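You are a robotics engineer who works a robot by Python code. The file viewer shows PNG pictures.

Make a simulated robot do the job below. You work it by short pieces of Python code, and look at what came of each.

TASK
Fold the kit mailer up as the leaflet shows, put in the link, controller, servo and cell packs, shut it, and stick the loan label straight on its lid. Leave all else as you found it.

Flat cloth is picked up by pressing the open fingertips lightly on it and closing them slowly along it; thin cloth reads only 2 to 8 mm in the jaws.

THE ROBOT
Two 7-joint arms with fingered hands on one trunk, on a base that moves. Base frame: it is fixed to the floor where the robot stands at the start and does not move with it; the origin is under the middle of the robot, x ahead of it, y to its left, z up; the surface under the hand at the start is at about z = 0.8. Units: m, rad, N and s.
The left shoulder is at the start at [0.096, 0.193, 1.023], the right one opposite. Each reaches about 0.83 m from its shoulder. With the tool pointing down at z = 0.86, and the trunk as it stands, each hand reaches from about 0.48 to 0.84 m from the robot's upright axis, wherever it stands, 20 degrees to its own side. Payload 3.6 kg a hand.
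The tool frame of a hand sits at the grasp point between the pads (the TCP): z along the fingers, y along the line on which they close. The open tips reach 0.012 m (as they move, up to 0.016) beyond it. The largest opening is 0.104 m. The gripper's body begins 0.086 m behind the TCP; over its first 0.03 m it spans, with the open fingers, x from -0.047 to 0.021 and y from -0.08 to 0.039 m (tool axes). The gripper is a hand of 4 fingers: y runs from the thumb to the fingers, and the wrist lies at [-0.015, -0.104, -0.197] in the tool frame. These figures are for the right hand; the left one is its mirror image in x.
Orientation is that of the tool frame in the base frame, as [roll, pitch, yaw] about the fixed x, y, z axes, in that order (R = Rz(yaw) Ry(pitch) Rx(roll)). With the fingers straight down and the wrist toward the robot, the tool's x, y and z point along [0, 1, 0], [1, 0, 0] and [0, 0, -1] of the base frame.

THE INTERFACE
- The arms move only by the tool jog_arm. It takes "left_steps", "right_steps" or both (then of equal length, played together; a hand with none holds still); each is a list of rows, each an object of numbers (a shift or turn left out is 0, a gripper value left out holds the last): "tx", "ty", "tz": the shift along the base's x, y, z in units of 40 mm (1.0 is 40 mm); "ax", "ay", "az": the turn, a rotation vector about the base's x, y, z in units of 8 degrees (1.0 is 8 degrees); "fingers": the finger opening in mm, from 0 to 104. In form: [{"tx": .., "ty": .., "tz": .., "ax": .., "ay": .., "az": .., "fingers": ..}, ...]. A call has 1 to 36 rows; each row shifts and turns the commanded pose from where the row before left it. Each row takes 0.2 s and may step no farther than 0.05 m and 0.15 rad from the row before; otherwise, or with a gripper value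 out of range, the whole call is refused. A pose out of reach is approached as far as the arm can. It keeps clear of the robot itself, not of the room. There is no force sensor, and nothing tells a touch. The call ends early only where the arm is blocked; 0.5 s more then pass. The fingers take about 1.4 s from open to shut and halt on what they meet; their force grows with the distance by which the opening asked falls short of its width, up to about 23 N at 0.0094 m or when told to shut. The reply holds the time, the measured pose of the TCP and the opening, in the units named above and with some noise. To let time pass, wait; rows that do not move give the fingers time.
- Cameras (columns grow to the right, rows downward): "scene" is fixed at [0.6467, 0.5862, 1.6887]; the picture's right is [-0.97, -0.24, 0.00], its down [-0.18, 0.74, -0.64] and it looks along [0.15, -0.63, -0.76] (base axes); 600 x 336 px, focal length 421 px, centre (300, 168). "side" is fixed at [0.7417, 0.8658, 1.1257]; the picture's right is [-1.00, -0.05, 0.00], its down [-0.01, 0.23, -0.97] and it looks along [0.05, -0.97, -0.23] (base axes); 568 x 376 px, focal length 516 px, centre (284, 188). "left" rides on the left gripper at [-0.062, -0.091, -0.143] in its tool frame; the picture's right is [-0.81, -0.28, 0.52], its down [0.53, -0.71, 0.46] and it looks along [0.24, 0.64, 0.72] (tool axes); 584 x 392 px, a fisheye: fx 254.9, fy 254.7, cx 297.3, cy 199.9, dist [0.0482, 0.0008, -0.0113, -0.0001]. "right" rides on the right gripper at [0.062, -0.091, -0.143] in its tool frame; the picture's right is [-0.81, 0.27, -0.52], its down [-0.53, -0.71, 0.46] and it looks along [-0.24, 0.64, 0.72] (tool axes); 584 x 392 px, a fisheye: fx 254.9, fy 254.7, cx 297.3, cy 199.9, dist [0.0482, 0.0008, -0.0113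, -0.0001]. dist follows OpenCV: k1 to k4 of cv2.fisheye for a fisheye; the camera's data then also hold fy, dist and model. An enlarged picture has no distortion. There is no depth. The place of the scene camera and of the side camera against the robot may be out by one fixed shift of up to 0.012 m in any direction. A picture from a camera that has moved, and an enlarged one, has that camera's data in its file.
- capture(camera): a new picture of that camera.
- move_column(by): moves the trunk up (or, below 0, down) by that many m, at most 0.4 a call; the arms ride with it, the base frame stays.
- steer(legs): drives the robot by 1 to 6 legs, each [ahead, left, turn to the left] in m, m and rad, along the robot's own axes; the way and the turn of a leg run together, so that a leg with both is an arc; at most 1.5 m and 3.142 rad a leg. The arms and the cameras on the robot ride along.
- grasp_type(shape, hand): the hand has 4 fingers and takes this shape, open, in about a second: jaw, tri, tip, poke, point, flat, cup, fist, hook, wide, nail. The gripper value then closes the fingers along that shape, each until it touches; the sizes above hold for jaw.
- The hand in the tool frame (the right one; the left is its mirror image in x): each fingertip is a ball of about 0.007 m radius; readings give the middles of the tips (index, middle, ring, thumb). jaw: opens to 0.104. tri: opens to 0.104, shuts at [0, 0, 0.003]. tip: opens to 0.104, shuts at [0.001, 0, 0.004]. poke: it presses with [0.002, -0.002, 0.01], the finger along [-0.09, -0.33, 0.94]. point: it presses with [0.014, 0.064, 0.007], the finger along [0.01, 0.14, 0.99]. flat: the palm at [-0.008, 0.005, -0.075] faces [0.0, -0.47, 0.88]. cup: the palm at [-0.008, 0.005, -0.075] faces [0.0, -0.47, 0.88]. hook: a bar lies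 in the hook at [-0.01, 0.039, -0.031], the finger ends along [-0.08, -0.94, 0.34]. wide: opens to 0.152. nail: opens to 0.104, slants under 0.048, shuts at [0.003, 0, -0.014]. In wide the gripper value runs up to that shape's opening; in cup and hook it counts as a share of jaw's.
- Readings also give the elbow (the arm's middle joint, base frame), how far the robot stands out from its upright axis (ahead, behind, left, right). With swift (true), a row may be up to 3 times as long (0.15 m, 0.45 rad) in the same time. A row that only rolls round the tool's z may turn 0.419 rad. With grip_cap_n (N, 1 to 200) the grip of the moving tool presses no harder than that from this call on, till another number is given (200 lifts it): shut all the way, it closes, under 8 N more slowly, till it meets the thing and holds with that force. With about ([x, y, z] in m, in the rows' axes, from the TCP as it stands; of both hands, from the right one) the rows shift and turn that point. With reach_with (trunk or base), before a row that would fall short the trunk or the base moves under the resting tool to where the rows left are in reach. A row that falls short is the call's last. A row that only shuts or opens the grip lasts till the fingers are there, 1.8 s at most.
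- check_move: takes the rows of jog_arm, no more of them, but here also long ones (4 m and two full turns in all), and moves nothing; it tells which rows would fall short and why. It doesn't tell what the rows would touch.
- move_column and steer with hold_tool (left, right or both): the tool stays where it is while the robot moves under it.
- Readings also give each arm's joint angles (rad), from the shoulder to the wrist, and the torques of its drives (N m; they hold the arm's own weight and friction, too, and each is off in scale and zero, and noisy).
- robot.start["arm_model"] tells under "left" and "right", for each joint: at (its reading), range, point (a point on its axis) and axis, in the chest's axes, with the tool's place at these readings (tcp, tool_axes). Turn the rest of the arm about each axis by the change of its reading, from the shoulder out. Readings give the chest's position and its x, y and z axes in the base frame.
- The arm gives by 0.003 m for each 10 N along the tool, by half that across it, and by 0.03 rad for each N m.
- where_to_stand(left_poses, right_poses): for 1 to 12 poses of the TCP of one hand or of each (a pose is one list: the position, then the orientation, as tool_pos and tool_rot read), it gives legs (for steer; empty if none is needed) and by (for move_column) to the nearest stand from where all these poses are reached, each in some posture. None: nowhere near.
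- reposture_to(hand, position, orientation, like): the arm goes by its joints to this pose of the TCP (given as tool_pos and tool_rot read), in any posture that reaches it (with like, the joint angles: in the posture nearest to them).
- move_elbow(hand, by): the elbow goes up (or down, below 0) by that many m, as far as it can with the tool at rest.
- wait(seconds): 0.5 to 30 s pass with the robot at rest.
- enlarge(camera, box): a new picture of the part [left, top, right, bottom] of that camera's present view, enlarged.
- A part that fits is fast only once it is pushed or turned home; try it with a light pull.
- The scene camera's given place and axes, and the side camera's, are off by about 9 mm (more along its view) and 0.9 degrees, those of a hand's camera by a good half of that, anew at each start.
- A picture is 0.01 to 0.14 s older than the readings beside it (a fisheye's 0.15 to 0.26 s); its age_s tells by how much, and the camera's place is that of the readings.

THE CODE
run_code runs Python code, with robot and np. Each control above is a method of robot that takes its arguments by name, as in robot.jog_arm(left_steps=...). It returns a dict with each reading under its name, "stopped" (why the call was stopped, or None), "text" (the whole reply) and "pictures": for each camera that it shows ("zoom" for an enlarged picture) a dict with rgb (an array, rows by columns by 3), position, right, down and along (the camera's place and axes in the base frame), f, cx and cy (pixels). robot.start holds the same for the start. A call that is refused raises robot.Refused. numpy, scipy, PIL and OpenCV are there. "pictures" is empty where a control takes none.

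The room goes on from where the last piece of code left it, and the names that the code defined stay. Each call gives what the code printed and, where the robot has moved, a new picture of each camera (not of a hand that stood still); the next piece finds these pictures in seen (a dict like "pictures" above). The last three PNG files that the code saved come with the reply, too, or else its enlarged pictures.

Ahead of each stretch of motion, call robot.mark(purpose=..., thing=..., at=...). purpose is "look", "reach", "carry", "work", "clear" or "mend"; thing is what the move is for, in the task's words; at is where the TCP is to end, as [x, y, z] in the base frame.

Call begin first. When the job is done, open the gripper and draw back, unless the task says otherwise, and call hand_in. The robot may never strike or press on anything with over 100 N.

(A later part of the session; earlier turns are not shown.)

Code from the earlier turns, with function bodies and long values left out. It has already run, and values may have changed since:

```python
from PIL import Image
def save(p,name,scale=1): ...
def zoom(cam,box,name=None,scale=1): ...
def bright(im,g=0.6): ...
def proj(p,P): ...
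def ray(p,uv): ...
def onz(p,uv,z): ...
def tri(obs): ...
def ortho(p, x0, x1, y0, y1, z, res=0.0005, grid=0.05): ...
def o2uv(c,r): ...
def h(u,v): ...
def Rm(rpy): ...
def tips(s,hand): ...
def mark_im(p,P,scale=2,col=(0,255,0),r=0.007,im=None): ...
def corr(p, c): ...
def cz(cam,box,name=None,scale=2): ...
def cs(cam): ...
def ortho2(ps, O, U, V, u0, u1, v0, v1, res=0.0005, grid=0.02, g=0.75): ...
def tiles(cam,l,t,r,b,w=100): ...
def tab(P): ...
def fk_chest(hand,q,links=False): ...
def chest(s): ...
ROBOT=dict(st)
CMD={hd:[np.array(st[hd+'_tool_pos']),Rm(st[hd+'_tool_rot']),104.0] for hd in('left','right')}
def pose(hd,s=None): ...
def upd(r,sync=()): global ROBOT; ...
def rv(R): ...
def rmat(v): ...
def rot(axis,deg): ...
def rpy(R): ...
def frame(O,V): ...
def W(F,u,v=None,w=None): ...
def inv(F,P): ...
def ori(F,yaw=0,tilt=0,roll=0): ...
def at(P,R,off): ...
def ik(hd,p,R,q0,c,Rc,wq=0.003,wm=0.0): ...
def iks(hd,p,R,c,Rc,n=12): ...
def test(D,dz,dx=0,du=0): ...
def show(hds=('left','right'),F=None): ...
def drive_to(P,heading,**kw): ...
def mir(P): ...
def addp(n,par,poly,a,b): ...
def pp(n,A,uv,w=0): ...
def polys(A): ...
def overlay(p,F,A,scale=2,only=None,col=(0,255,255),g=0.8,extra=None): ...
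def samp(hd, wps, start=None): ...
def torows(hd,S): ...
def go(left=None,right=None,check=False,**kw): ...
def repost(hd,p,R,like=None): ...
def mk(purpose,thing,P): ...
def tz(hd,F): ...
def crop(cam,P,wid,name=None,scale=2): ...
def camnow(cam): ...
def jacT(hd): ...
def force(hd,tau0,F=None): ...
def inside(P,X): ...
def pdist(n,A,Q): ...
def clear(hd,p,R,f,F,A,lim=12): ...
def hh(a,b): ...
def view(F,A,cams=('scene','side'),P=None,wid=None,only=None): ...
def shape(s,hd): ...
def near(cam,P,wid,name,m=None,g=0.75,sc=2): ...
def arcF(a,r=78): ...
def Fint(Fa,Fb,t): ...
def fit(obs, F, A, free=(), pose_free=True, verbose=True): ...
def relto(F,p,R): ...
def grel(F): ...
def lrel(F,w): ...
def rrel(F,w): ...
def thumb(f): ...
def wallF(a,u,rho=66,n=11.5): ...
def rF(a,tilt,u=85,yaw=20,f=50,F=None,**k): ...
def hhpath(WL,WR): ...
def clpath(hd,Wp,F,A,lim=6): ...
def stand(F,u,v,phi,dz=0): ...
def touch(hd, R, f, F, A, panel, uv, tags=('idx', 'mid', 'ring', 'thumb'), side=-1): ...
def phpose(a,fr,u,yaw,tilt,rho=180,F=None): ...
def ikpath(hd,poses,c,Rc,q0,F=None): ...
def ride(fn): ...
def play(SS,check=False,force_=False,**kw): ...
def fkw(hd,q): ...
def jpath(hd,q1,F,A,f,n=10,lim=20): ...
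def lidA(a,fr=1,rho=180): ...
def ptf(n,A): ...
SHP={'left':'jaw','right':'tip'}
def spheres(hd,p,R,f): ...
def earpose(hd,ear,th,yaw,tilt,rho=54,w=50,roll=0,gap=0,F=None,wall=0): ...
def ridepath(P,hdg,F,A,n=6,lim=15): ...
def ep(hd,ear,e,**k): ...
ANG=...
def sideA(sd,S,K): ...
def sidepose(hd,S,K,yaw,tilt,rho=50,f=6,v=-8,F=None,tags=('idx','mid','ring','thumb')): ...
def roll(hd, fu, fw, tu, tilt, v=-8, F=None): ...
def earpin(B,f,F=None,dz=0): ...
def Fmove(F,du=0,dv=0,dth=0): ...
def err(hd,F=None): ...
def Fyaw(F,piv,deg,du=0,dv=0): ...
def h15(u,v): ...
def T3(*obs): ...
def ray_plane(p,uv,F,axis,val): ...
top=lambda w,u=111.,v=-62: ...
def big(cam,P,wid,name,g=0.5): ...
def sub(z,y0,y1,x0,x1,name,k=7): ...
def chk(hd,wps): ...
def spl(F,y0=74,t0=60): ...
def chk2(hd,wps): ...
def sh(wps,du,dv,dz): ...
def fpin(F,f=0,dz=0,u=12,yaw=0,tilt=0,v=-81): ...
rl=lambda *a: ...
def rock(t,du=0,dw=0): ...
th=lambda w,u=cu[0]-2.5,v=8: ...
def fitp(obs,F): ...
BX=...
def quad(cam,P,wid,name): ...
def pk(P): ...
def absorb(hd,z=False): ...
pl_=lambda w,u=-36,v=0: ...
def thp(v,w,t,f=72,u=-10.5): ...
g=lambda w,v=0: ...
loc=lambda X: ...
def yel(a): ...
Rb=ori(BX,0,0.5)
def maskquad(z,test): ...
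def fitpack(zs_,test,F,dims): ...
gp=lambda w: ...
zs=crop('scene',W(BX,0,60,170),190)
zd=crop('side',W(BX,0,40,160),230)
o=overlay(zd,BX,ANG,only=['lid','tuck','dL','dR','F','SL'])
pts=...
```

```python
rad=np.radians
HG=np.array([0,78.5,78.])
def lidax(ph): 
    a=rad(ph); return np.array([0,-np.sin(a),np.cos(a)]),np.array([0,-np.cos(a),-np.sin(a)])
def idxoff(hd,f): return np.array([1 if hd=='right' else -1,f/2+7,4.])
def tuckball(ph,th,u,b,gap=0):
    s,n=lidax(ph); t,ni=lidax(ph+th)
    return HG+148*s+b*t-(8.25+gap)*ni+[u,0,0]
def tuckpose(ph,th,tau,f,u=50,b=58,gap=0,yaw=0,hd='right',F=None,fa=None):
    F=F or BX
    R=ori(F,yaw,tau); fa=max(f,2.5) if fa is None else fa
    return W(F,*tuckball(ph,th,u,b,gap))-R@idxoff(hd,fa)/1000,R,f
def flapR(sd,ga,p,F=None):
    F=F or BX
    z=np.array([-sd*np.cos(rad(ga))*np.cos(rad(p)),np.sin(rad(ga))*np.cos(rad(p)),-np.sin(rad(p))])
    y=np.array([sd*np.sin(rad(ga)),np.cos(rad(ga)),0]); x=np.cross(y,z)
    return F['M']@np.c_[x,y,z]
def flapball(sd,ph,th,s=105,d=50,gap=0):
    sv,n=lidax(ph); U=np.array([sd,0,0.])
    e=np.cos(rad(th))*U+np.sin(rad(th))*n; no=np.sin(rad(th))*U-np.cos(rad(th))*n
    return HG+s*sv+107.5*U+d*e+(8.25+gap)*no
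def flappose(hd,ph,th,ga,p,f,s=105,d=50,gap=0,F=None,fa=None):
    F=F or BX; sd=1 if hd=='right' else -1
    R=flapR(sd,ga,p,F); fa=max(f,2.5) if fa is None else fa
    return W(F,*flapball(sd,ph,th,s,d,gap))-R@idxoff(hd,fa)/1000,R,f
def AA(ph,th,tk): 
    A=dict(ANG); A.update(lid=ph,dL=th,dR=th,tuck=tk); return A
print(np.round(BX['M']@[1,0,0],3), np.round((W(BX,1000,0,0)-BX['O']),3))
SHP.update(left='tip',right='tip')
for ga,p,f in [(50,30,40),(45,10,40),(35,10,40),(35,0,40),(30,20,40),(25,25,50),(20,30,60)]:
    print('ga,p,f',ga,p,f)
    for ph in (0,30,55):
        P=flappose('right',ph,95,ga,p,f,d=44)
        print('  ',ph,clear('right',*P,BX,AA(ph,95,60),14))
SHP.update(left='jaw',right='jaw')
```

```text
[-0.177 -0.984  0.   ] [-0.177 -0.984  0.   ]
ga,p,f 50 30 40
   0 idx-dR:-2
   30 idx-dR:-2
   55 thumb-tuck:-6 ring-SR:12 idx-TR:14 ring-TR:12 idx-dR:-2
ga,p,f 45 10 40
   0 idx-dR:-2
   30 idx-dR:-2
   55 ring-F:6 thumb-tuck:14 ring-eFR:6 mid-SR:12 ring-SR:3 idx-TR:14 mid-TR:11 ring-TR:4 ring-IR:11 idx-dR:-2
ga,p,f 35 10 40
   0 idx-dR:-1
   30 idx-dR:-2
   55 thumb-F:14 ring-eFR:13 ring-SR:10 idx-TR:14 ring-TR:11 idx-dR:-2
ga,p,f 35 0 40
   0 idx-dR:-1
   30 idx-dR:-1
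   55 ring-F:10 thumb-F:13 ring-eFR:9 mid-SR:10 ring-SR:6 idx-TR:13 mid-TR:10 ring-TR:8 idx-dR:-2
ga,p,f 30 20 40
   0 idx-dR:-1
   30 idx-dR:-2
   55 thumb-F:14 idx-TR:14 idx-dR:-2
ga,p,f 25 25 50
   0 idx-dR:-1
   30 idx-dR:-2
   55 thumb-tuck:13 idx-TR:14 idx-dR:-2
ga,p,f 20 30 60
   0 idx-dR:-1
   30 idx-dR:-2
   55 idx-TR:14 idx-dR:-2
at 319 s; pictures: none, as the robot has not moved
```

```python
SHP.update(left='tip',right='tip')
for ga in (50,58):
  for p in (8,14,20):
    for f in (26,40):
      for ph,s,d in ((50,108,44),(54,112,42)):
        P=flappose('right',ph,95,ga,p,f,s=s,d=d)
        print(ga,p,f,ph,clear('right',*P,BX,AA(ph,95,60),9))
SHP.update(left='jaw',right='jaw')
```

```text
50 8 26 50 ring-SR:8 ring-TR:9 idx-dR:-2
50 8 26 54 ring-SR:7 ring-TR:7 idx-dR:-2
50 8 40 50 ring-F:8 ring-eFR:9 ring-SR:5 ring-TR:5 idx-dR:-2
50 8 40 54 ring-F:5 ring-eFR:6 ring-SR:2 ring-TR:3 idx-dR:-2
50 14 26 50 idx-dR:-2
50 14 26 54 thumb-tuck:6 idx-dR:-2
50 14 40 50 idx-dR:-2
50 14 40 54 thumb-tuck:6 ring-SR:7 ring-TR:8 idx-dR:-2
50 20 26 50 thumb-tuck:9 idx-dR:-2
50 20 26 54 thumb-tuck:1 idx-dR:-2
50 20 40 50 thumb-tuck:8 idx-dR:-2
50 20 40 54 thumb-tuck:1 idx-dR:-2
58 8 26 50 ring-F:7 ring-eFR:9 ring-SR:5 ring-TR:5 idx-dR:-2
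58 8 26 54 ring-F:4 thumb-tuck:8 ring-eFR:5 ring-SR:2 ring-TR:3 idx-dR:-2
58 8 40 50 ring-F:5 ring-eFR:6 ring-SR:2 ring-TR:2 ring-IR:7 idx-dR:-2
58 8 40 54 ring-F:1 thumb-tuck:7 ring-eFR:2 ring-SR:-1 ring-TR:1 ring-IR:6 idx-dR:-2
58 14 26 50 idx-dR:-2
58 14 26 54 ring-F:9 thumb-tuck:3 ring-SR:6 ring-TR:7 idx-dR:-2
58 14 40 50 ring-SR:7 ring-TR:7 idx-dR:-2
58 14 40 54 ring-F:5 thumb-tuck:2 ring-eFR:7 ring-SR:4 ring-TR:5 idx-dR:-2
58 20 26 50 thumb-tuck:5 idx-dR:-2
58 20 26 54 thumb-tuck:-3 idx-dR:-2
58 20 40 50 thumb-tuck:4 idx-dR:-2
58 20 40 54 thumb-tuck:-3 idx-dR:-2
at 319 s; pictures: none, as the robot has not moved
```

```python
def wp(P,st=15,sd=6): return (P[0],P[1],P[2],st,sd)
def back(P,mm,f=None): return (P[0]-P[1][:,2]*mm/1000,P[1],P[2] if f is None else f)
TK=[(-1.4,0,14,0),(1,8,16,0),(3,18,20,0),(5,30,30,0),(6,42,41,0),(6,54,52,0),(6,62,58,0),(6,70,60,8),(6,80,62,16),(6,92,64,24),(6,103,66,30)]
def tkseq(u=50):
    g=tuckpose(-1.4,0,14,0,u); go_=(g[0],g[1],30)
    S=[back(go_,45),go_]+[tuckpose(a,b,c,d,u,b=58-max(0,b-62)*0.12) for a,b,c,d in TK]
    return S
FL=[(0,2,12,0),(0,10,14,0),(0,22,22,0),(0,35,33,0),(0,48,45,0),(0,60,54,0),(0,70,54,10),(0,82,54,20),(0,95,54,28),(15,95,54,28),(32,95,54,28),(50,95,54,28)]
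def flseq(hd):
    g=flappose(hd,-1.4,2,12,14,0,s=108); go_=(g[0],g[1],30)
    return [back(go_,45),go_]+[flappose(hd,a,b,c,14,d,s=108,d=50-max(0,b-60)*0.15) for a,b,c,d in FL]
c,Rc=chest(ROBOT)
print('right tuck'); r=ikpath('right',[(p,R) for p,R,f in tkseq()+flseq('right')],c,Rc,ROBOT['right_joint angles'])
print('left'); r=ikpath('left',[(p,R) for p,R,f in flseq('left')],c,Rc,ROBOT['left_joint angles'])
```

```text
right tuck
    0.0 [ 2.36  0.74 -1.21  1.71  1.07 -1.53  0.91] [ 277. -222.  360.]
    0.0 [ 2.27  0.76 -1.24  1.75  0.99 -1.46  0.94] [ 282. -221.  336.]
    0.0 [ 2.26  0.76 -1.23  1.75  0.99 -1.46  0.94] [ 282. -220.  335.]
    0.0 [ 2.25  0.8  -1.22  1.85  0.97 -1.48  1.  ] [ 292. -228.  333.]
    0.0 [ 2.23  0.85 -1.21  1.99  0.9  -1.48  1.07] [ 305. -239.  326.]
    0.0 [ 2.14  0.94 -1.21  2.2   0.68 -1.46  1.2 ] [ 324. -256.  307.]
    0.1 [ 2.01  1.   -1.21  2.37  0.37 -1.44  1.31] [ 336. -271.  281.]
    0.1 [ 1.82  1.03 -1.21  2.46 -0.   -1.42  1.39] [ 342. -284.  247.]
    0.1 [ 1.67  1.03 -1.18  2.48 -0.23 -1.39  1.41] [ 342. -293.  222.]
    0.1 [ 1.55  1.02 -1.13  2.48 -0.34 -1.37  1.41] [ 341. -301.  202.]
    0.1 [ 1.42  1.   -1.08  2.47 -0.47 -1.34  1.41] [ 339. -312.  181.]
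    0.1 [ 1.29  0.98 -1.03  2.45 -0.59 -1.29  1.42] [ 335. -324.  160.]
    0.1 [ 1.18  0.95 -0.98  2.41 -0.71 -1.23  1.44] [ 330. -336.  141.]
    0.1 [ 1.14  0.55  0.35  1.45  1.43 -1.33  0.55] [ 260. -301.   90.]
    0.0 [ 1.1   0.53  0.24  1.53  1.42 -1.2   0.61] [ 254. -307.   81.]
    0.0 [ 1.08  0.57  0.21  1.54  1.46 -1.16  0.62] [ 264. -314.   84.]
    0.0 [ 1.02  0.61  0.2   1.61  1.46 -1.1   0.68] [ 272. -328.   81.]
    0.0 [ 0.9   0.6   0.23  1.8   1.28 -0.99  0.88] [ 272. -356.   66.]
    0.0 [ 0.8   0.52  0.26  2.02  0.94 -0.98  1.16] [ 251. -376.   42.]
    0.0 [ 0.76  0.38  0.23  2.2   0.53 -1.05  1.39] [ 212. -383.   19.]
    0.0 [ 0.75  0.28  0.15  2.3   0.22 -1.12  1.54] [ 183. -385.    8.]
    0.0 [ 0.73  0.3   0.11  2.33  0.18 -1.13  1.6 ] [ 187. -389.    8.]
    0.0 [ 0.73  0.3   0.06  2.36  0.13 -1.14  1.64] [ 186. -391.    7.]
    0.1 [ 0.73  0.3   0.02  2.38  0.07 -1.16  1.68] [ 183. -390.    6.]
    0.1 [ 0.61  0.31  0.03  2.45  0.06 -1.12  1.7 ] [ 186. -425.    0.]
    0.1 [ 0.46  0.3   0.05  2.49  0.02 -1.01  1.71] [ 185. -470.   -3.]
    0.1 [ 0.32  0.27  0.05  2.48 -0.02 -0.86  1.72] [ 179. -512.   -1.]
left
    0.0 [ 1.65  1.   -1.14  1.82  1.19 -0.27  1.55] [-544. -305.  216.]
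    0.0 [ 1.53  0.84 -1.    1.8   0.97 -0.38  1.66] [-513. -284.  180.]
    0.0 [ 1.5   0.83 -0.95  1.81  0.97 -0.4   1.63] [-511. -287.  173.]
    0.0 [ 1.4   0.8  -0.83  1.87  0.86 -0.48  1.69] [-506. -295.  154.]
    0.0 [ 1.21  0.68 -0.62  2.01  0.53 -0.71  1.85] [-479. -309.  107.]
    0.0 [ 1.07  0.48 -0.51  2.14  0.2  -0.98  1.92] [-427. -320.   59.]
    0.0 [ 1.    0.27 -0.52  2.21 -0.16 -1.2   1.96] [-364. -327.   29.]
    0.0 [ 0.97  0.12 -0.59  2.21 -0.44 -1.32  1.99] [-318. -331.   19.]
    0.0 [ 0.97  0.1  -0.61  2.21 -0.48 -1.33  1.99] [-309. -333.   17.]
    0.0 [ 0.97  0.07 -0.65  2.2  -0.52 -1.35  2.  ] [-299. -333.   17.]
    0.0 [ 0.98  0.04 -0.69  2.19 -0.55 -1.37  2.02] [-291. -331.   18.]
    0.0 [ 0.89  0.06 -0.72  2.25 -0.62 -1.36  2.02] [-294. -358.    6.]
    0.0 [ 0.76  0.08 -0.75  2.29 -0.7  -1.3   2.05] [-298. -394.   -6.]
    0.0 [ 0.64  0.1  -0.77  2.28 -0.79 -1.2   2.12] [-305. -432.  -14.]
at 319 s; pictures: none, as the robot has not moved
```

```python
print(inv(BX,np.array([*ROBOT['robot x, y, heading'][:2],0.8])), inv(BX,c))
c2,Rc2,P2,hd2=stand(BX,-60,-610,0); print(inv(BX,c2),P2,hd2,np.round(Rc2-Rc,3))
c2=c+ (np.array([P2[0],P2[1],0])-np.array([*ROBOT['robot x, y, heading'][:2],0]))
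S=tkseq()+flseq('right')
print('right'); r=ikpath('right',[(p,R) for p,R,f in S[::2]+S[-1:]],c2,Rc,ROBOT['right_joint angles'])
S=flseq('left')
print('left'); r=ikpath('left',[(p,R) for p,R,f in S[::2]+S[-1:]],c2,Rc,ROBOT['left_joint angles'])
```

```text
[-9.68867454e+01 -5.50228839e+02 -5.00000000e-01] [ -99.81784984 -487.7576564   307.3       ]
[ -60.  -544.   309.5] [ 0.05683225 -0.13209593  0.        ] -0.1783798172394329 [[-0.002  0.019 -0.004]
 [-0.017 -0.003 -0.01 ]
 [ 0.002  0.     0.001]]
right
    0.0 [ 2.36  0.53 -1.25  1.41  1.   -1.44  0.83] [ 259. -250.  366.]
    0.0 [ 2.26  0.55 -1.24  1.44  0.93 -1.39  0.86] [ 262. -246.  339.]
    0.0 [ 2.22  0.66 -1.23  1.72  0.83 -1.42  1.01] [ 293. -261.  325.]
    0.0 [ 2.    0.8  -1.23  2.12  0.31 -1.4   1.26] [ 329. -287.  273.]
    0.0 [ 1.75  0.83 -1.23  2.23 -0.23 -1.34  1.39] [ 337. -307.  216.]
    0.0 [ 1.58  0.82 -1.18  2.24 -0.44 -1.31  1.42] [ 336. -321.  181.]
    0.0 [ 1.41  0.8  -1.14  2.18 -0.66 -1.23  1.47] [ 330. -338.  147.]
    0.1 [ 1.28  0.44  0.12  1.32  1.33 -1.14  0.55] [ 262. -320.  102.]
    0.0 [ 1.22  0.48  0.09  1.42  1.33 -1.08  0.63] [ 272. -335.   94.]
    0.0 [ 1.01  0.35  0.16  1.84  0.79 -1.    1.09] [ 238. -376.   44.]
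    0.0 [ 0.92  0.15  0.05  2.1   0.08 -1.07  1.49] [ 174. -394.   16.]
    0.0 [ 0.9   0.18 -0.05  2.15 -0.   -1.1   1.62] [ 182. -400.   15.]
    0.0 [ 0.8   0.21 -0.11  2.25 -0.07 -1.1   1.7 ] [ 189. -429.    5.]
    0.0 [ 0.55  0.22 -0.11  2.3  -0.15 -0.91  1.76] [ 194. -503.   -9.]
    0.0 [ 0.55  0.23 -0.12  2.3  -0.16 -0.92  1.78] [ 198. -503.   -8.]
left
    0.1 [ 1.37  0.67 -0.5   1.49  1.48 -0.68  0.88] [-442. -339.  138.]
    0.0 [ 1.38  0.59 -0.55  1.5   1.34 -0.64  0.97] [-420. -326.  129.]
    0.0 [ 1.21  0.5  -0.39  1.74  0.82 -0.74  1.36] [-401. -350.   89.]
    0.0 [ 1.04  0.2  -0.34  2.01 -0.01 -1.05  1.76] [-312. -371.   35.]
    0.0 [ 1.03  0.1  -0.45  2.04 -0.33 -1.18  1.92] [-279. -373.   29.]
    0.0 [ 1.05  0.08 -0.54  2.04 -0.4  -1.23  1.98] [-270. -369.   31.]
    0.0 [ 0.86  0.12 -0.59  2.17 -0.51 -1.19  2.03] [-281. -425.    4.]
    0.0 [ 0.74  0.14 -0.6   2.17 -0.59 -1.1   2.08] [-283. -459.   -6.]
at 319 s; pictures: none, as the robot has not moved
```

```python
Rh=flapR(-1,40,50)
def holdpose(w,u=-114.5,v=-45,f=0):
    return W(BX,u,v,w)-Rh@np.array([0,0,4.])/1000,Rh,f
SHP.update(left='tip',right='tip')
A=AA(6,0,103)
print(clear('left',*holdpose(89.5),BX,A,15))
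for s_ in tkseq()[::3]+tkseq()[-1:]: print(hh(holdpose(89.5),s_),end=' ')
SHP.update(left='jaw',right='jaw')
wps=[(None,None,64),(pl_(65,20,3),Rb,64,22,6),(pl_(116,5,0),Rb,56,30,6),(W(BX,-70,0,128),ori(BX,-15,10),44,40,8),(W(BX,-152,10,132),Rh,30,40,8)]
print(); clpath('left',wps[1:],BX,ANG,10); print(chk2('left',wps))
```

```text
idx-eFL:8 thumb-eFL:6 idx-SL:3 thumb-SL:4 idx-TL:2 thumb-TL:1 idx-IL:5 thumb-IL:2
cam/cam:190 cam/cam:145 cam/cam:54 cam/cam:39 cam/cam:70 cam/cam:70 
17 every row is in reach
at 319 s; pictures: scene, side
```

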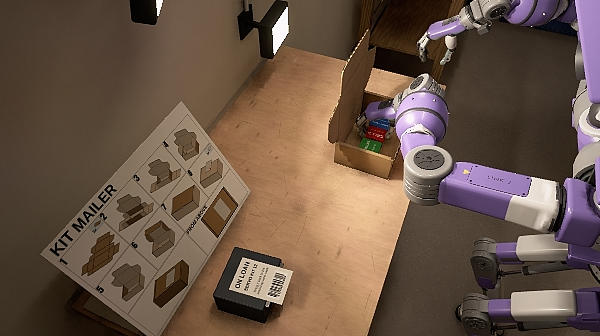

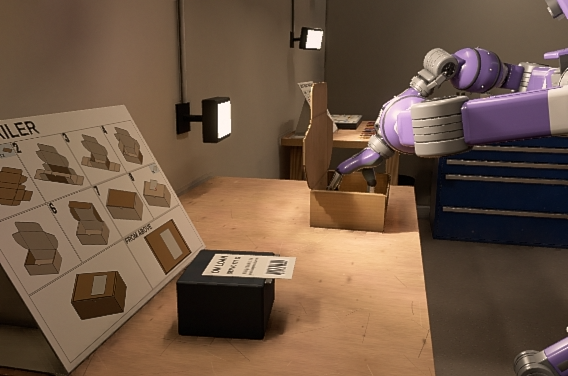

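```python
mk('clear','cell pack',wps[-1][0])
go(left=wps)
mk('reach','tuck flap',tkseq()[1][0])
hd0=ROBOT['robot x, y, heading'][2]
ride(lambda:drive_to(P2,hd0))
shape('tip','left'); shape('tip','right')
print(SHP, inv(BX,np.array([*ROBOT['robot x, y, heading'][:2],0.8])))
show(F=BX); print(ROBOT['left_fingertips'],ROBOT['right_fingertips'],CMD['left'][2],CMD['right'][2])
zb=crop('scene',W(BX,0,0,20),120,'a.png')
```

```text
{'left': 'jaw', 'right': 'jaw'} [-6.23571312e+01 -6.13810957e+02 -5.00000000e-01]
left pos [-118.   -53.8  128.1] err [-2.2 -2.7 -3.9] rerr [0.1 0.1 0.2] grip 0.0975 q [ 1.8   0.67 -1.29  2.18  0.48 -1.58  2.27] elb [-434. -289.  219.]
right pos [ 289.3 -143.3  146. ] err [2.  2.  0.2] rerr [-0.  -0.  -0.1] grip 0.0919 q [ 1.91  1.6  -1.17  2.16  1.3  -1.16  0.62] elb [ 440. -501.  303.]
[[-0.0005, 0.0574, 0.0025], [0.0093, -0.0043, -0.0473], [0.0252, -0.0073, -0.0549], [-0.0002, -0.0602, 0.0025]] [[0.0002, 0.0583, 0.0018], [-0.01, -0.0028, -0.0431], [-0.0255, -0.0086, -0.0524], [-0.0007, -0.0585, 0.0014]] 104.0 104.0
at 327 s; pictures: scene, right, left, side, a.png
```

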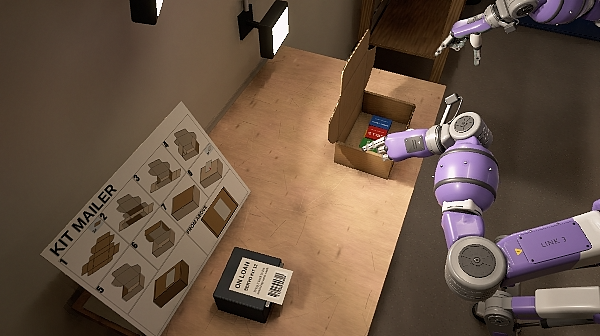

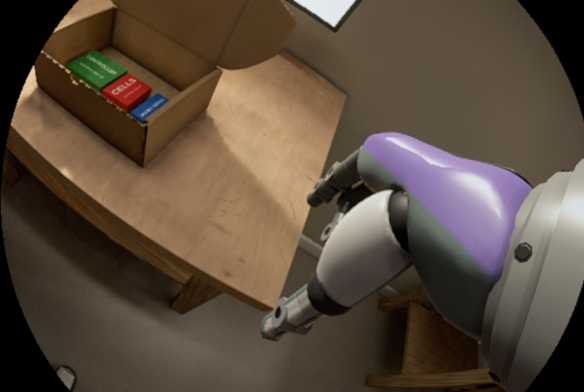

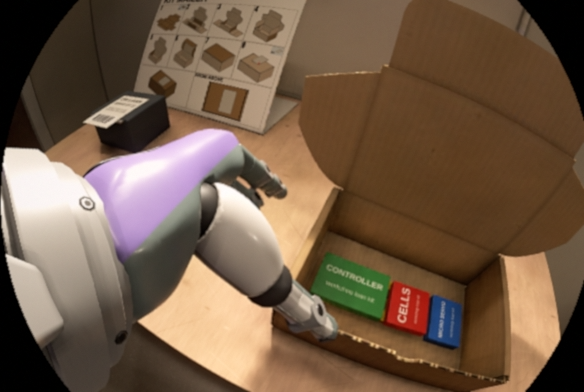

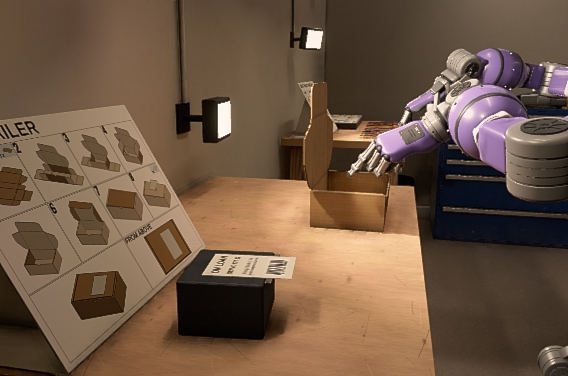

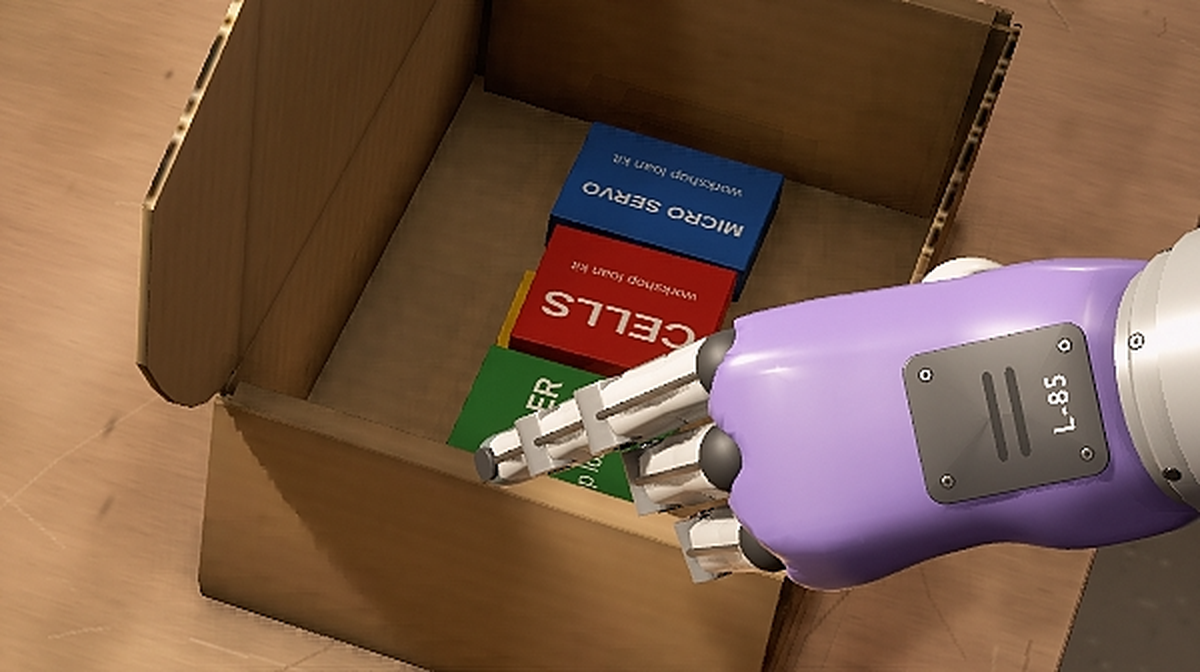

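```python
SHP.update(left='tip',right='tip')
absorb('left',z=True); absorb('right',z=True)
S=tkseq()
WR=[(W(BX,215,-70,255),ori(BX,0,8),70,45,6),(W(BX,110,35,345),S[0][1],40,45,6),wp(S[0],35),wp(S[1],15)]
WL=[(holdpose(122)[0],Rh,20,2,6),(holdpose(104)[0],Rh,0,4,6),(holdpose(93)[0],Rh,0,4,6)]
A0=AA(-1.4,2,0)
clpath('right',WR,BX,A0,8); clpath('left',WL,BX,A0,5)
print(chk2('right',WR+[wp(s_) for s_ in S[2:]]))
mk('reach','tuck flap',S[1][0])
go(left=WL,right=WR)
show(F=BX); print(ROBOT['left_fingertips'],ROBOT['right_fingertips'])
zs=crop('side',CMD['right'][0],90,'a.png')
zc=crop('scene',CMD['right'][0],90,'b.png')
zh=crop('side',CMD['left'][0],70,'c.png')
```

```text
left 11 thumb-TL:5
31 every row is in reach
left pos [-116.8  -46.    97.3] err [-0.3  0.7  1.2] rerr [0.2 0.2 0.1] grip 0.0 q [ 1.73  0.66 -1.34  2.13  0.39 -1.51  2.29] elb [-430. -295.  204.]
right pos [ 52.3  82.4 285.7] err [ 1.3 -0.4  0.1] rerr [-0.1  0.1 -0. ] grip 0.0283 q [ 2.19  0.53 -1.16  1.44  0.88 -1.42  0.83] elb [ 259. -246.  331.]
[[-0.0022, 0.0034, 0.0036], [0.0084, -0.004, -0.0539], [0.025, -0.0063, -0.0617], [0.0042, -0.0049, 0.0033]] [[-0.0007, 0.0217, 0.0041], [-0.009, -0.0038, -0.0478], [-0.0254, -0.0063, -0.0558], [0.0002, -0.0235, 0.0037]]
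at 333 s; pictures: scene, right, left, side, a.png, b.png, c.png
```

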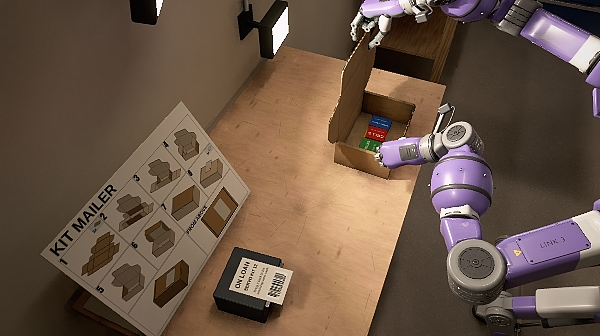

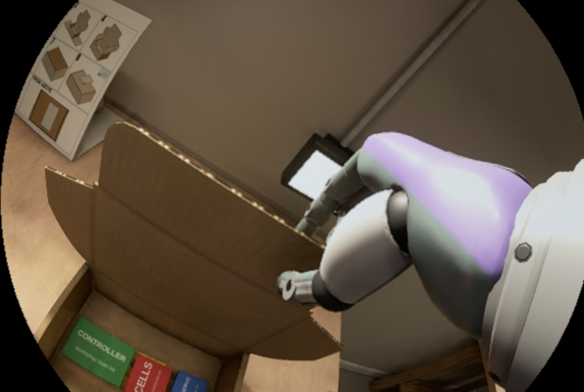

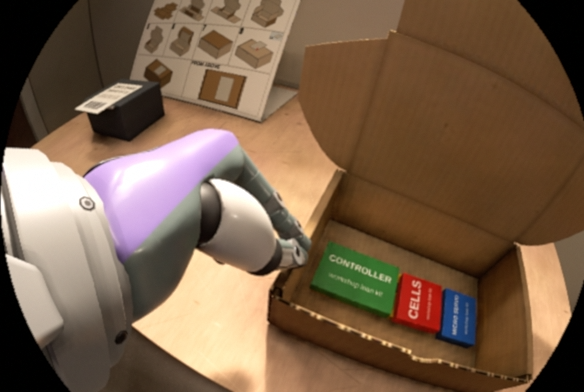

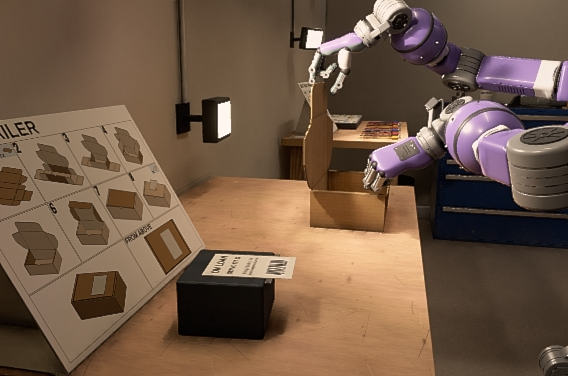

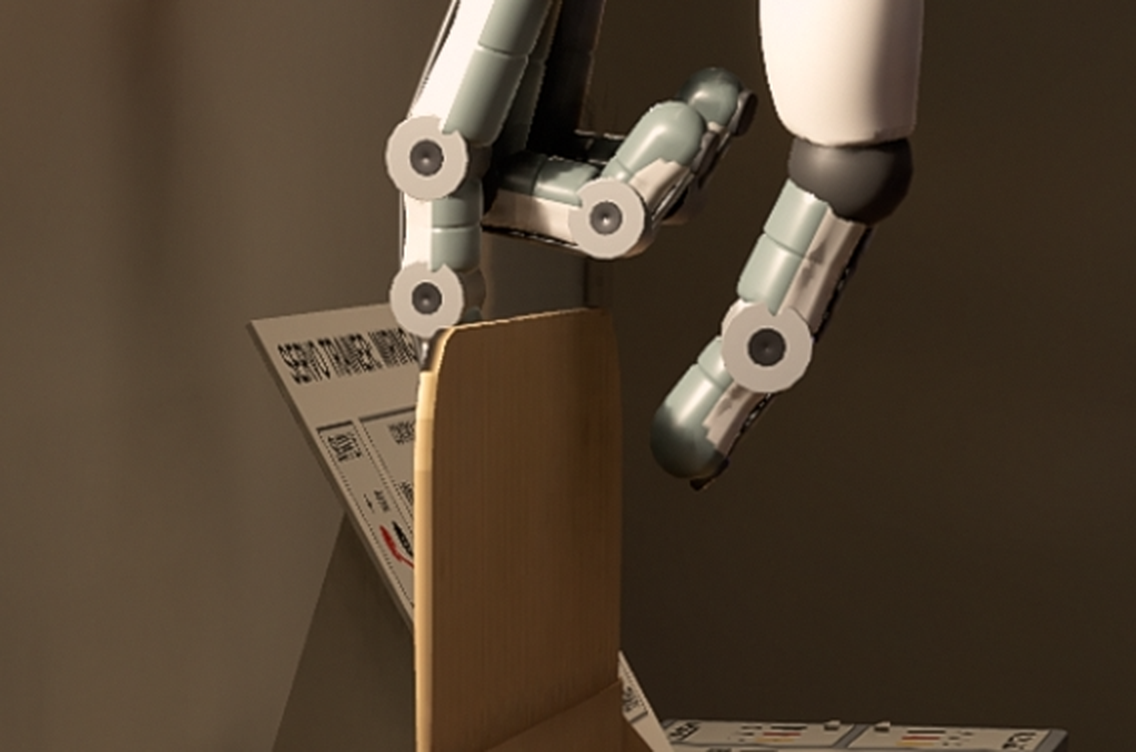

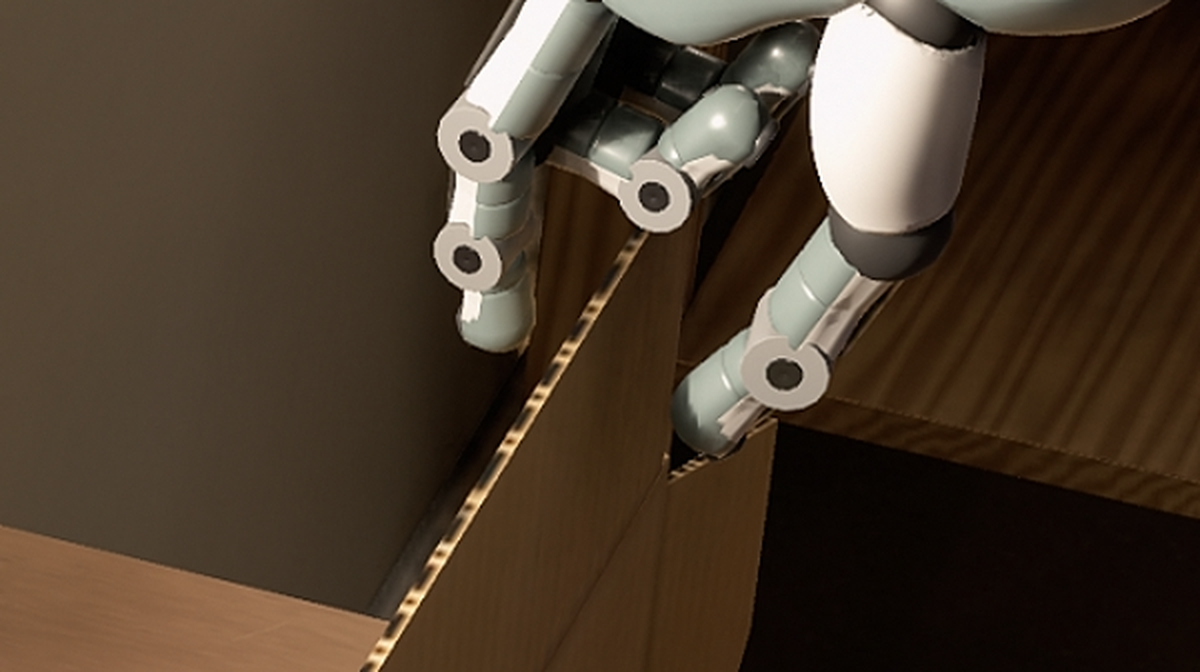

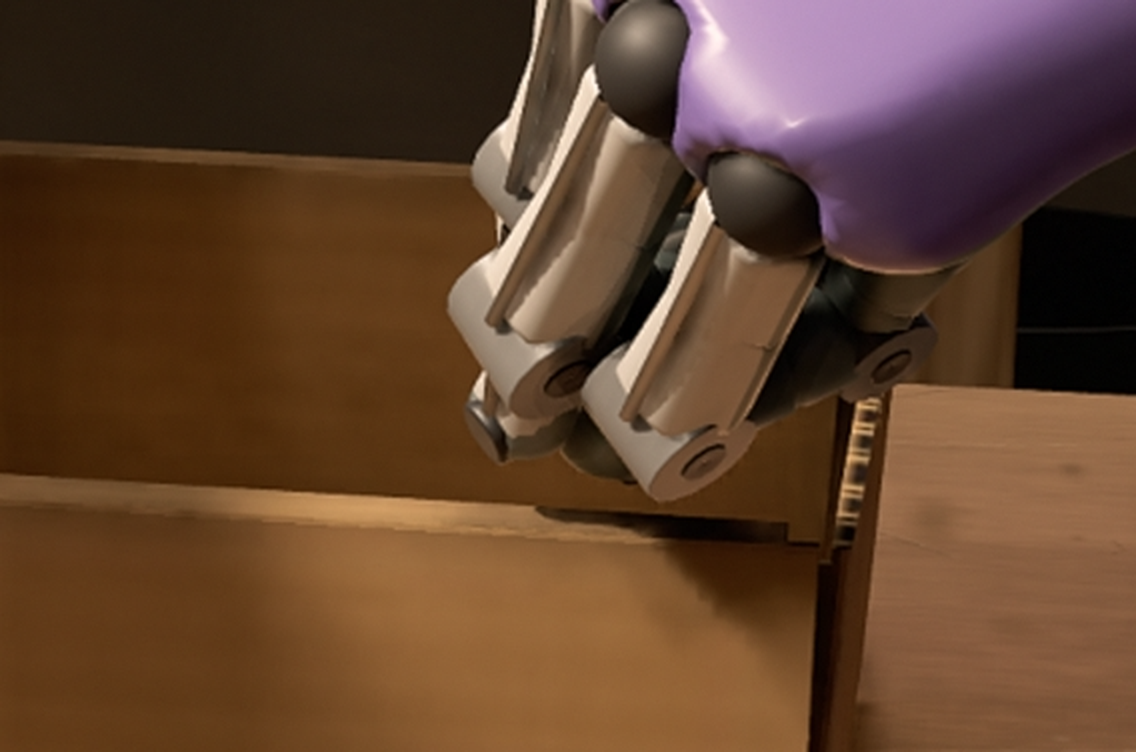

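```python
mk('work','tuck flap',S[-1][0])
go(left=[wp(holdpose(86.5),4)],right=[(S[2][0],S[2][1],14,5,6)])
go(right=[(None,None,0)]+[wp(s_,8) for s_ in S[3:8]])
show(F=BX); print(ROBOT['left_fingertips'],ROBOT['right_fingertips'])
zs=crop('side',W(BX,0,40,160),230,'a.png')
zc=crop('scene',CMD['right'][0],110,'b.png')
```

```text
left pos [-116.5  -47.5   91.6] err [-0.  -0.9  2. ] rerr [0.2 0.2 0.1] grip 0.0 q [ 1.72  0.66 -1.35  2.12  0.38 -1.5   2.29] elb [-431. -297.  203.]
right pos [ 51.4   5.  265. ] err [ 0.4 -3.7  7.7] rerr [ 0.5  0.4 -0.1] grip 0.0004 q [ 1.88  0.84 -1.28  2.22 -0.03 -1.37  1.39] elb [ 340. -300.  254.]
[[-0.0057, -0.0122, -0.0036], [0.0094, -0.0002, -0.0568], [0.025, -0.0045, -0.0661], [0.0059, 0.0082, -0.003]] [[0.0011, 0.0073, 0.0039], [-0.0093, -0.0021, -0.0598], [-0.0253, -0.0038, -0.0666], [0.0001, -0.0044, 0.0013]]
at 338 s; pictures: scene, right, left, side, a.png, b.png
```

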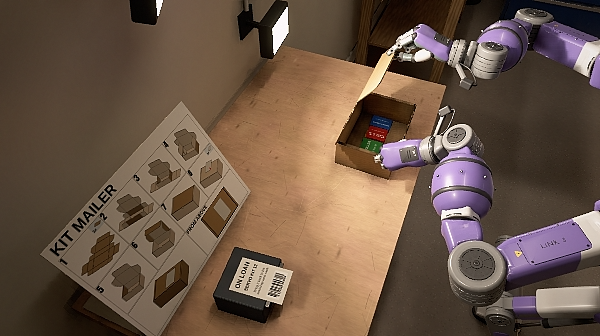

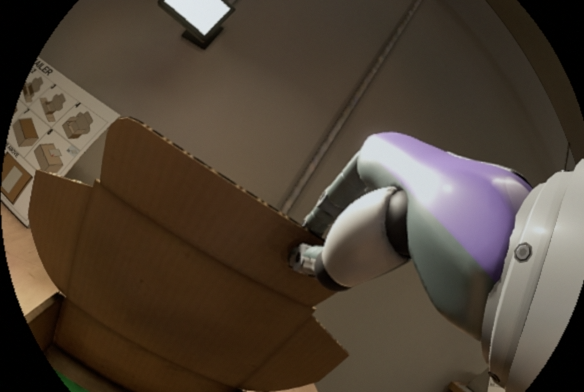

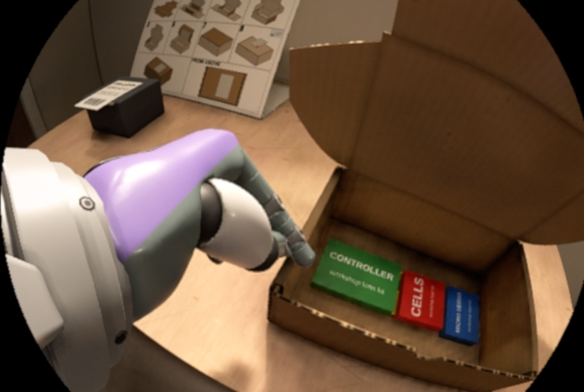

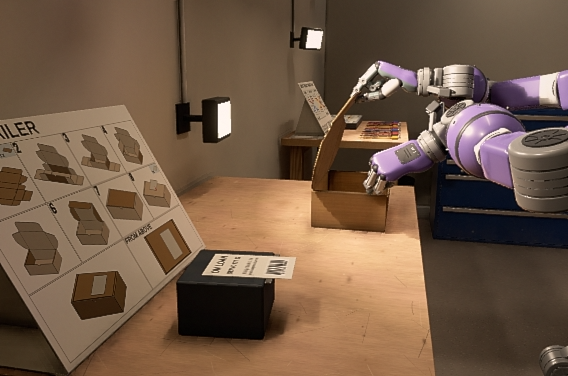

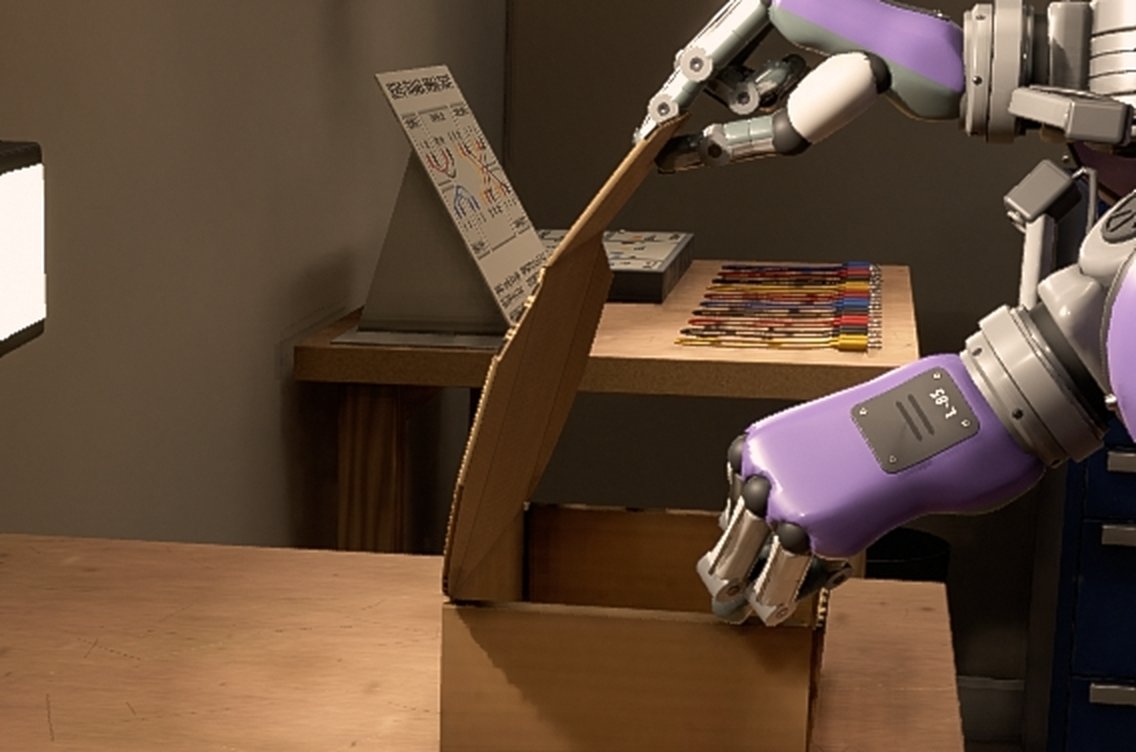

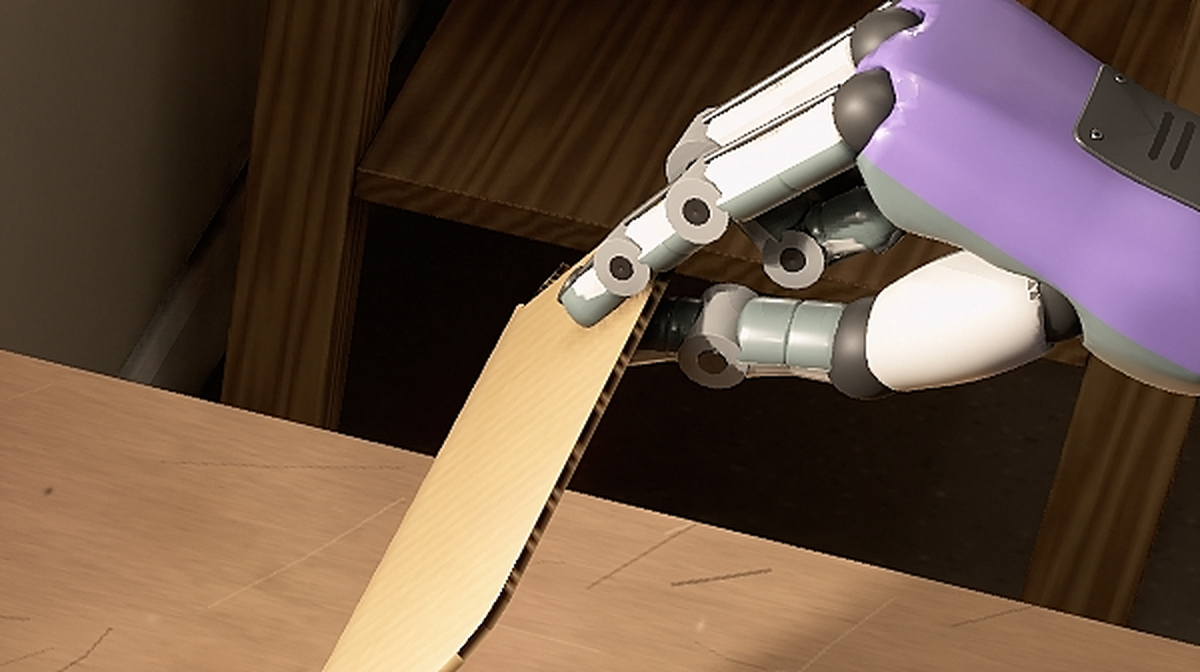

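```python
print(ROBOT['right_joint torques'], ROBOT['left_joint torques'])
J=jacT('right'); print(np.round(J,3))
def sidept(z,px,u,F=None):
    F=F or BX
    r=ray_plane(z,h(*px),F,0,u); return r
for nm,px,u in [('hinge',(450,599),-107.5),('crease',(545,266),-107.5),('dLtop',(498,353),-176),('tuckTL',(662,126),-82)]:
    print(nm,np.round(sidept(zs,px,u),1))
```

```text
[6.03, 1.4, 2.13, -0.38, 1.84, 0.04, -0.04] [12.91, 0.22, 7.25, 1.47, -0.93, 0.23, 0.18]
[[ 0.037 -0.006  0.536]
 [-0.019 -0.532 -0.017]
 [ 0.028 -0.072  0.443]
 [-0.226  0.346  0.07 ]
 [-0.029  0.053 -0.209]
 [ 0.03   0.215  0.041]
 [ 0.006  0.035  0.015]]
hinge [-107.5   75.2   77.6]
crease [-107.5   38.1  222.8]
dLtop [-176.    46.   194.9]
tuckTL [-82.   -5.7 280.1]
at 338 s; pictures: none, as the robot has not moved
```

```python
go(right=[wp(tuckpose(6,a,b,0),8) for a,b in [(62,55),(72,60),(80,66)]])
show(F=BX); print(ROBOT['right_fingertips'],ROBOT['right_joint torques'])
zs=crop('side',W(BX,0,40,160),230,'a.png')
zc=crop('scene',CMD['right'][0],110,'b.png')
```

```text
left pos [-116.9  -46.1   90.6] err [-0.4  0.6  1. ] rerr [0.2 0.2 0.1] grip 0.0 q [ 1.72  0.66 -1.35  2.12  0.38 -1.5   2.29] elb [-431. -297.  203.]
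right pos [ 51.3  -4.  238.1] err [ 0.3 -2.7  6.5] rerr [ 0.4  0.1 -0.1] grip 0.0004 q [ 1.69  0.86 -1.36  2.22 -0.54 -1.34  1.56] elb [ 342. -320.  212.]
[[0.0021, 0.0063, 0.0038], [-0.0093, -0.0021, -0.0598], [-0.0253, -0.0038, -0.0666], [-0.0004, -0.0052, 0.0019]] [8.32, 2.16, 4.75, 0.35, 0.7, -0.18, 0.03]
at 339 s; pictures: scene, right, side, a.png, b.png
```

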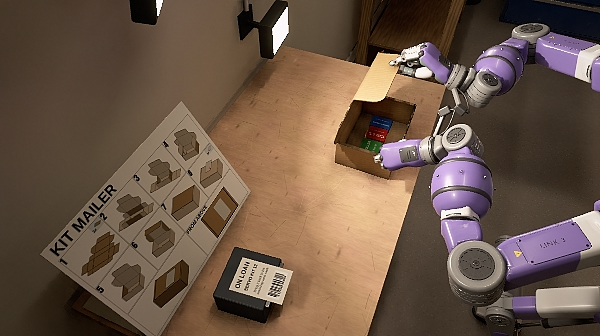

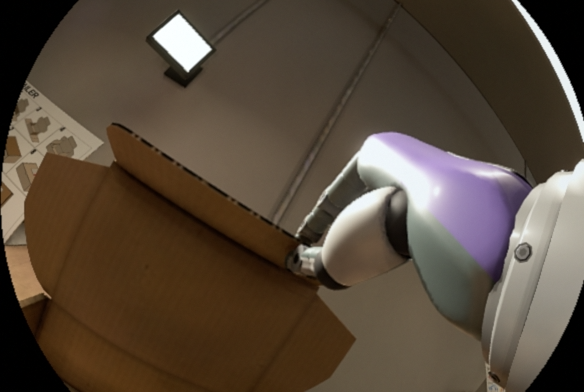

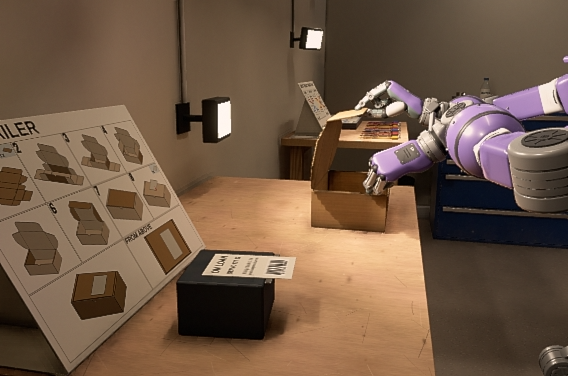

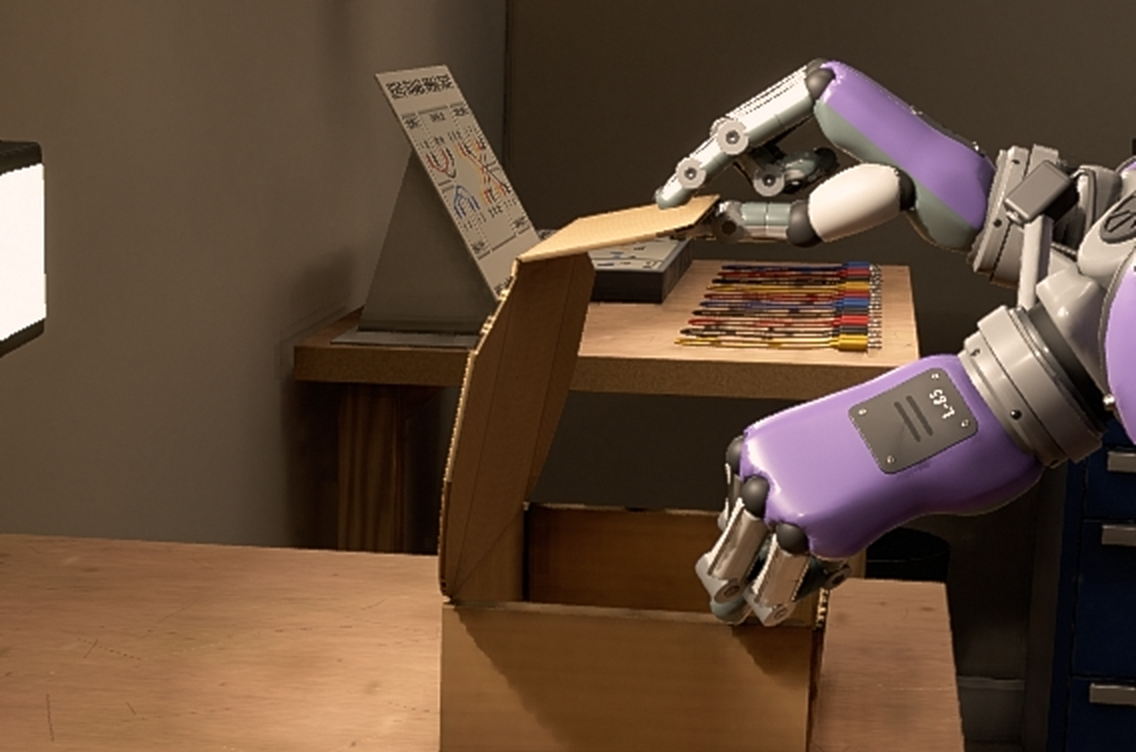

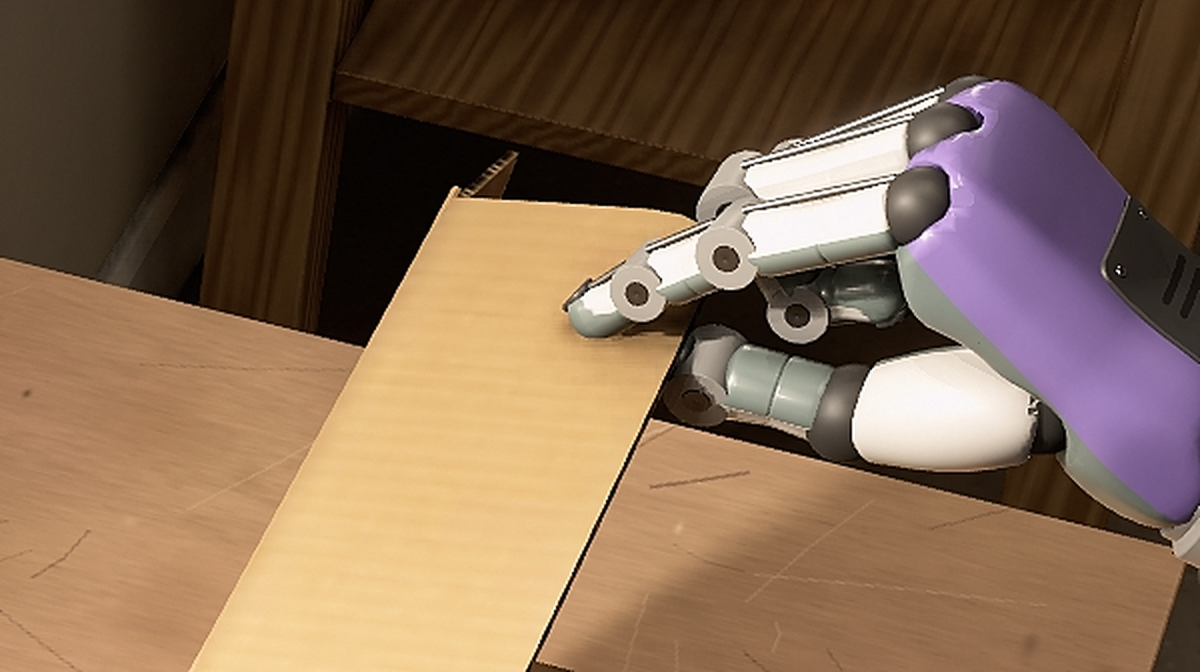

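```python
def ang(a,b): return np.degrees(np.arctan2(-(b[1]-a[1]),b[2]-a[2]))
Hh=sidept(zs,(450,599),-107.5); Cc=sidept(zs,(518,260),-107.5); Tt=sidept(zs,(672,234),-82)
print(Hh,Cc,Tt,ang(Hh,Cc),ang(Cc,Tt),np.linalg.norm((Tt-Cc)[1:]))
def ball(hd,i=0,F=None):
    p,R=pose(hd)[:2]; return inv(F or BX,p+R@np.array(ROBOT[hd+'_fingertips'][i]))
print(ball('right'),ball('right',3), np.linalg.norm((ball('right')-Cc)[1:]))
go(right=[wp(tuckpose(6,a,b,f_,b=55,gap=g),8) for a,b,f_,g in [(92,74,0,-1),(102,78,0,-2),(108,80,10,-3)]])
show(('right',),F=BX); print(ROBOT['right_fingertips'],ROBOT['right_joint torques'])
zs=crop('side',W(BX,0,40,160),230,'a.png')
zc=crop('scene',CMD['right'][0],110,'b.png')
```

```text
[-107.5   75.2   77.6] [-107.5   49.5  224.9] [-82.  -11.7 235.4] 9.896993229595427 80.26462610449505 62.09420262794266
[ 49.26095546   2.04584934 242.36011655] [ 51.72606283  -4.29844178 232.57322655] 50.56433609537519
right pos [ 51.1   1.9 200.1] err [ 0.1 -2.7  3.6] rerr [0.2 0.1 0.2] grip 0.0054 q [ 1.55  0.8  -1.46  2.02 -1.02 -1.33  1.82] elb [ 328. -325.  173.]
[[-0.0004, 0.0138, 0.005], [-0.0093, -0.0021, -0.0598], [-0.0253, -0.0038, -0.0666], [-0.0001, -0.0108, 0.0023]] [10.61, 3.4, 6.87, 2.19, -0.05, -0.22, -0.05]
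at 341 s; pictures: scene, right, side, a.png, b.png
```

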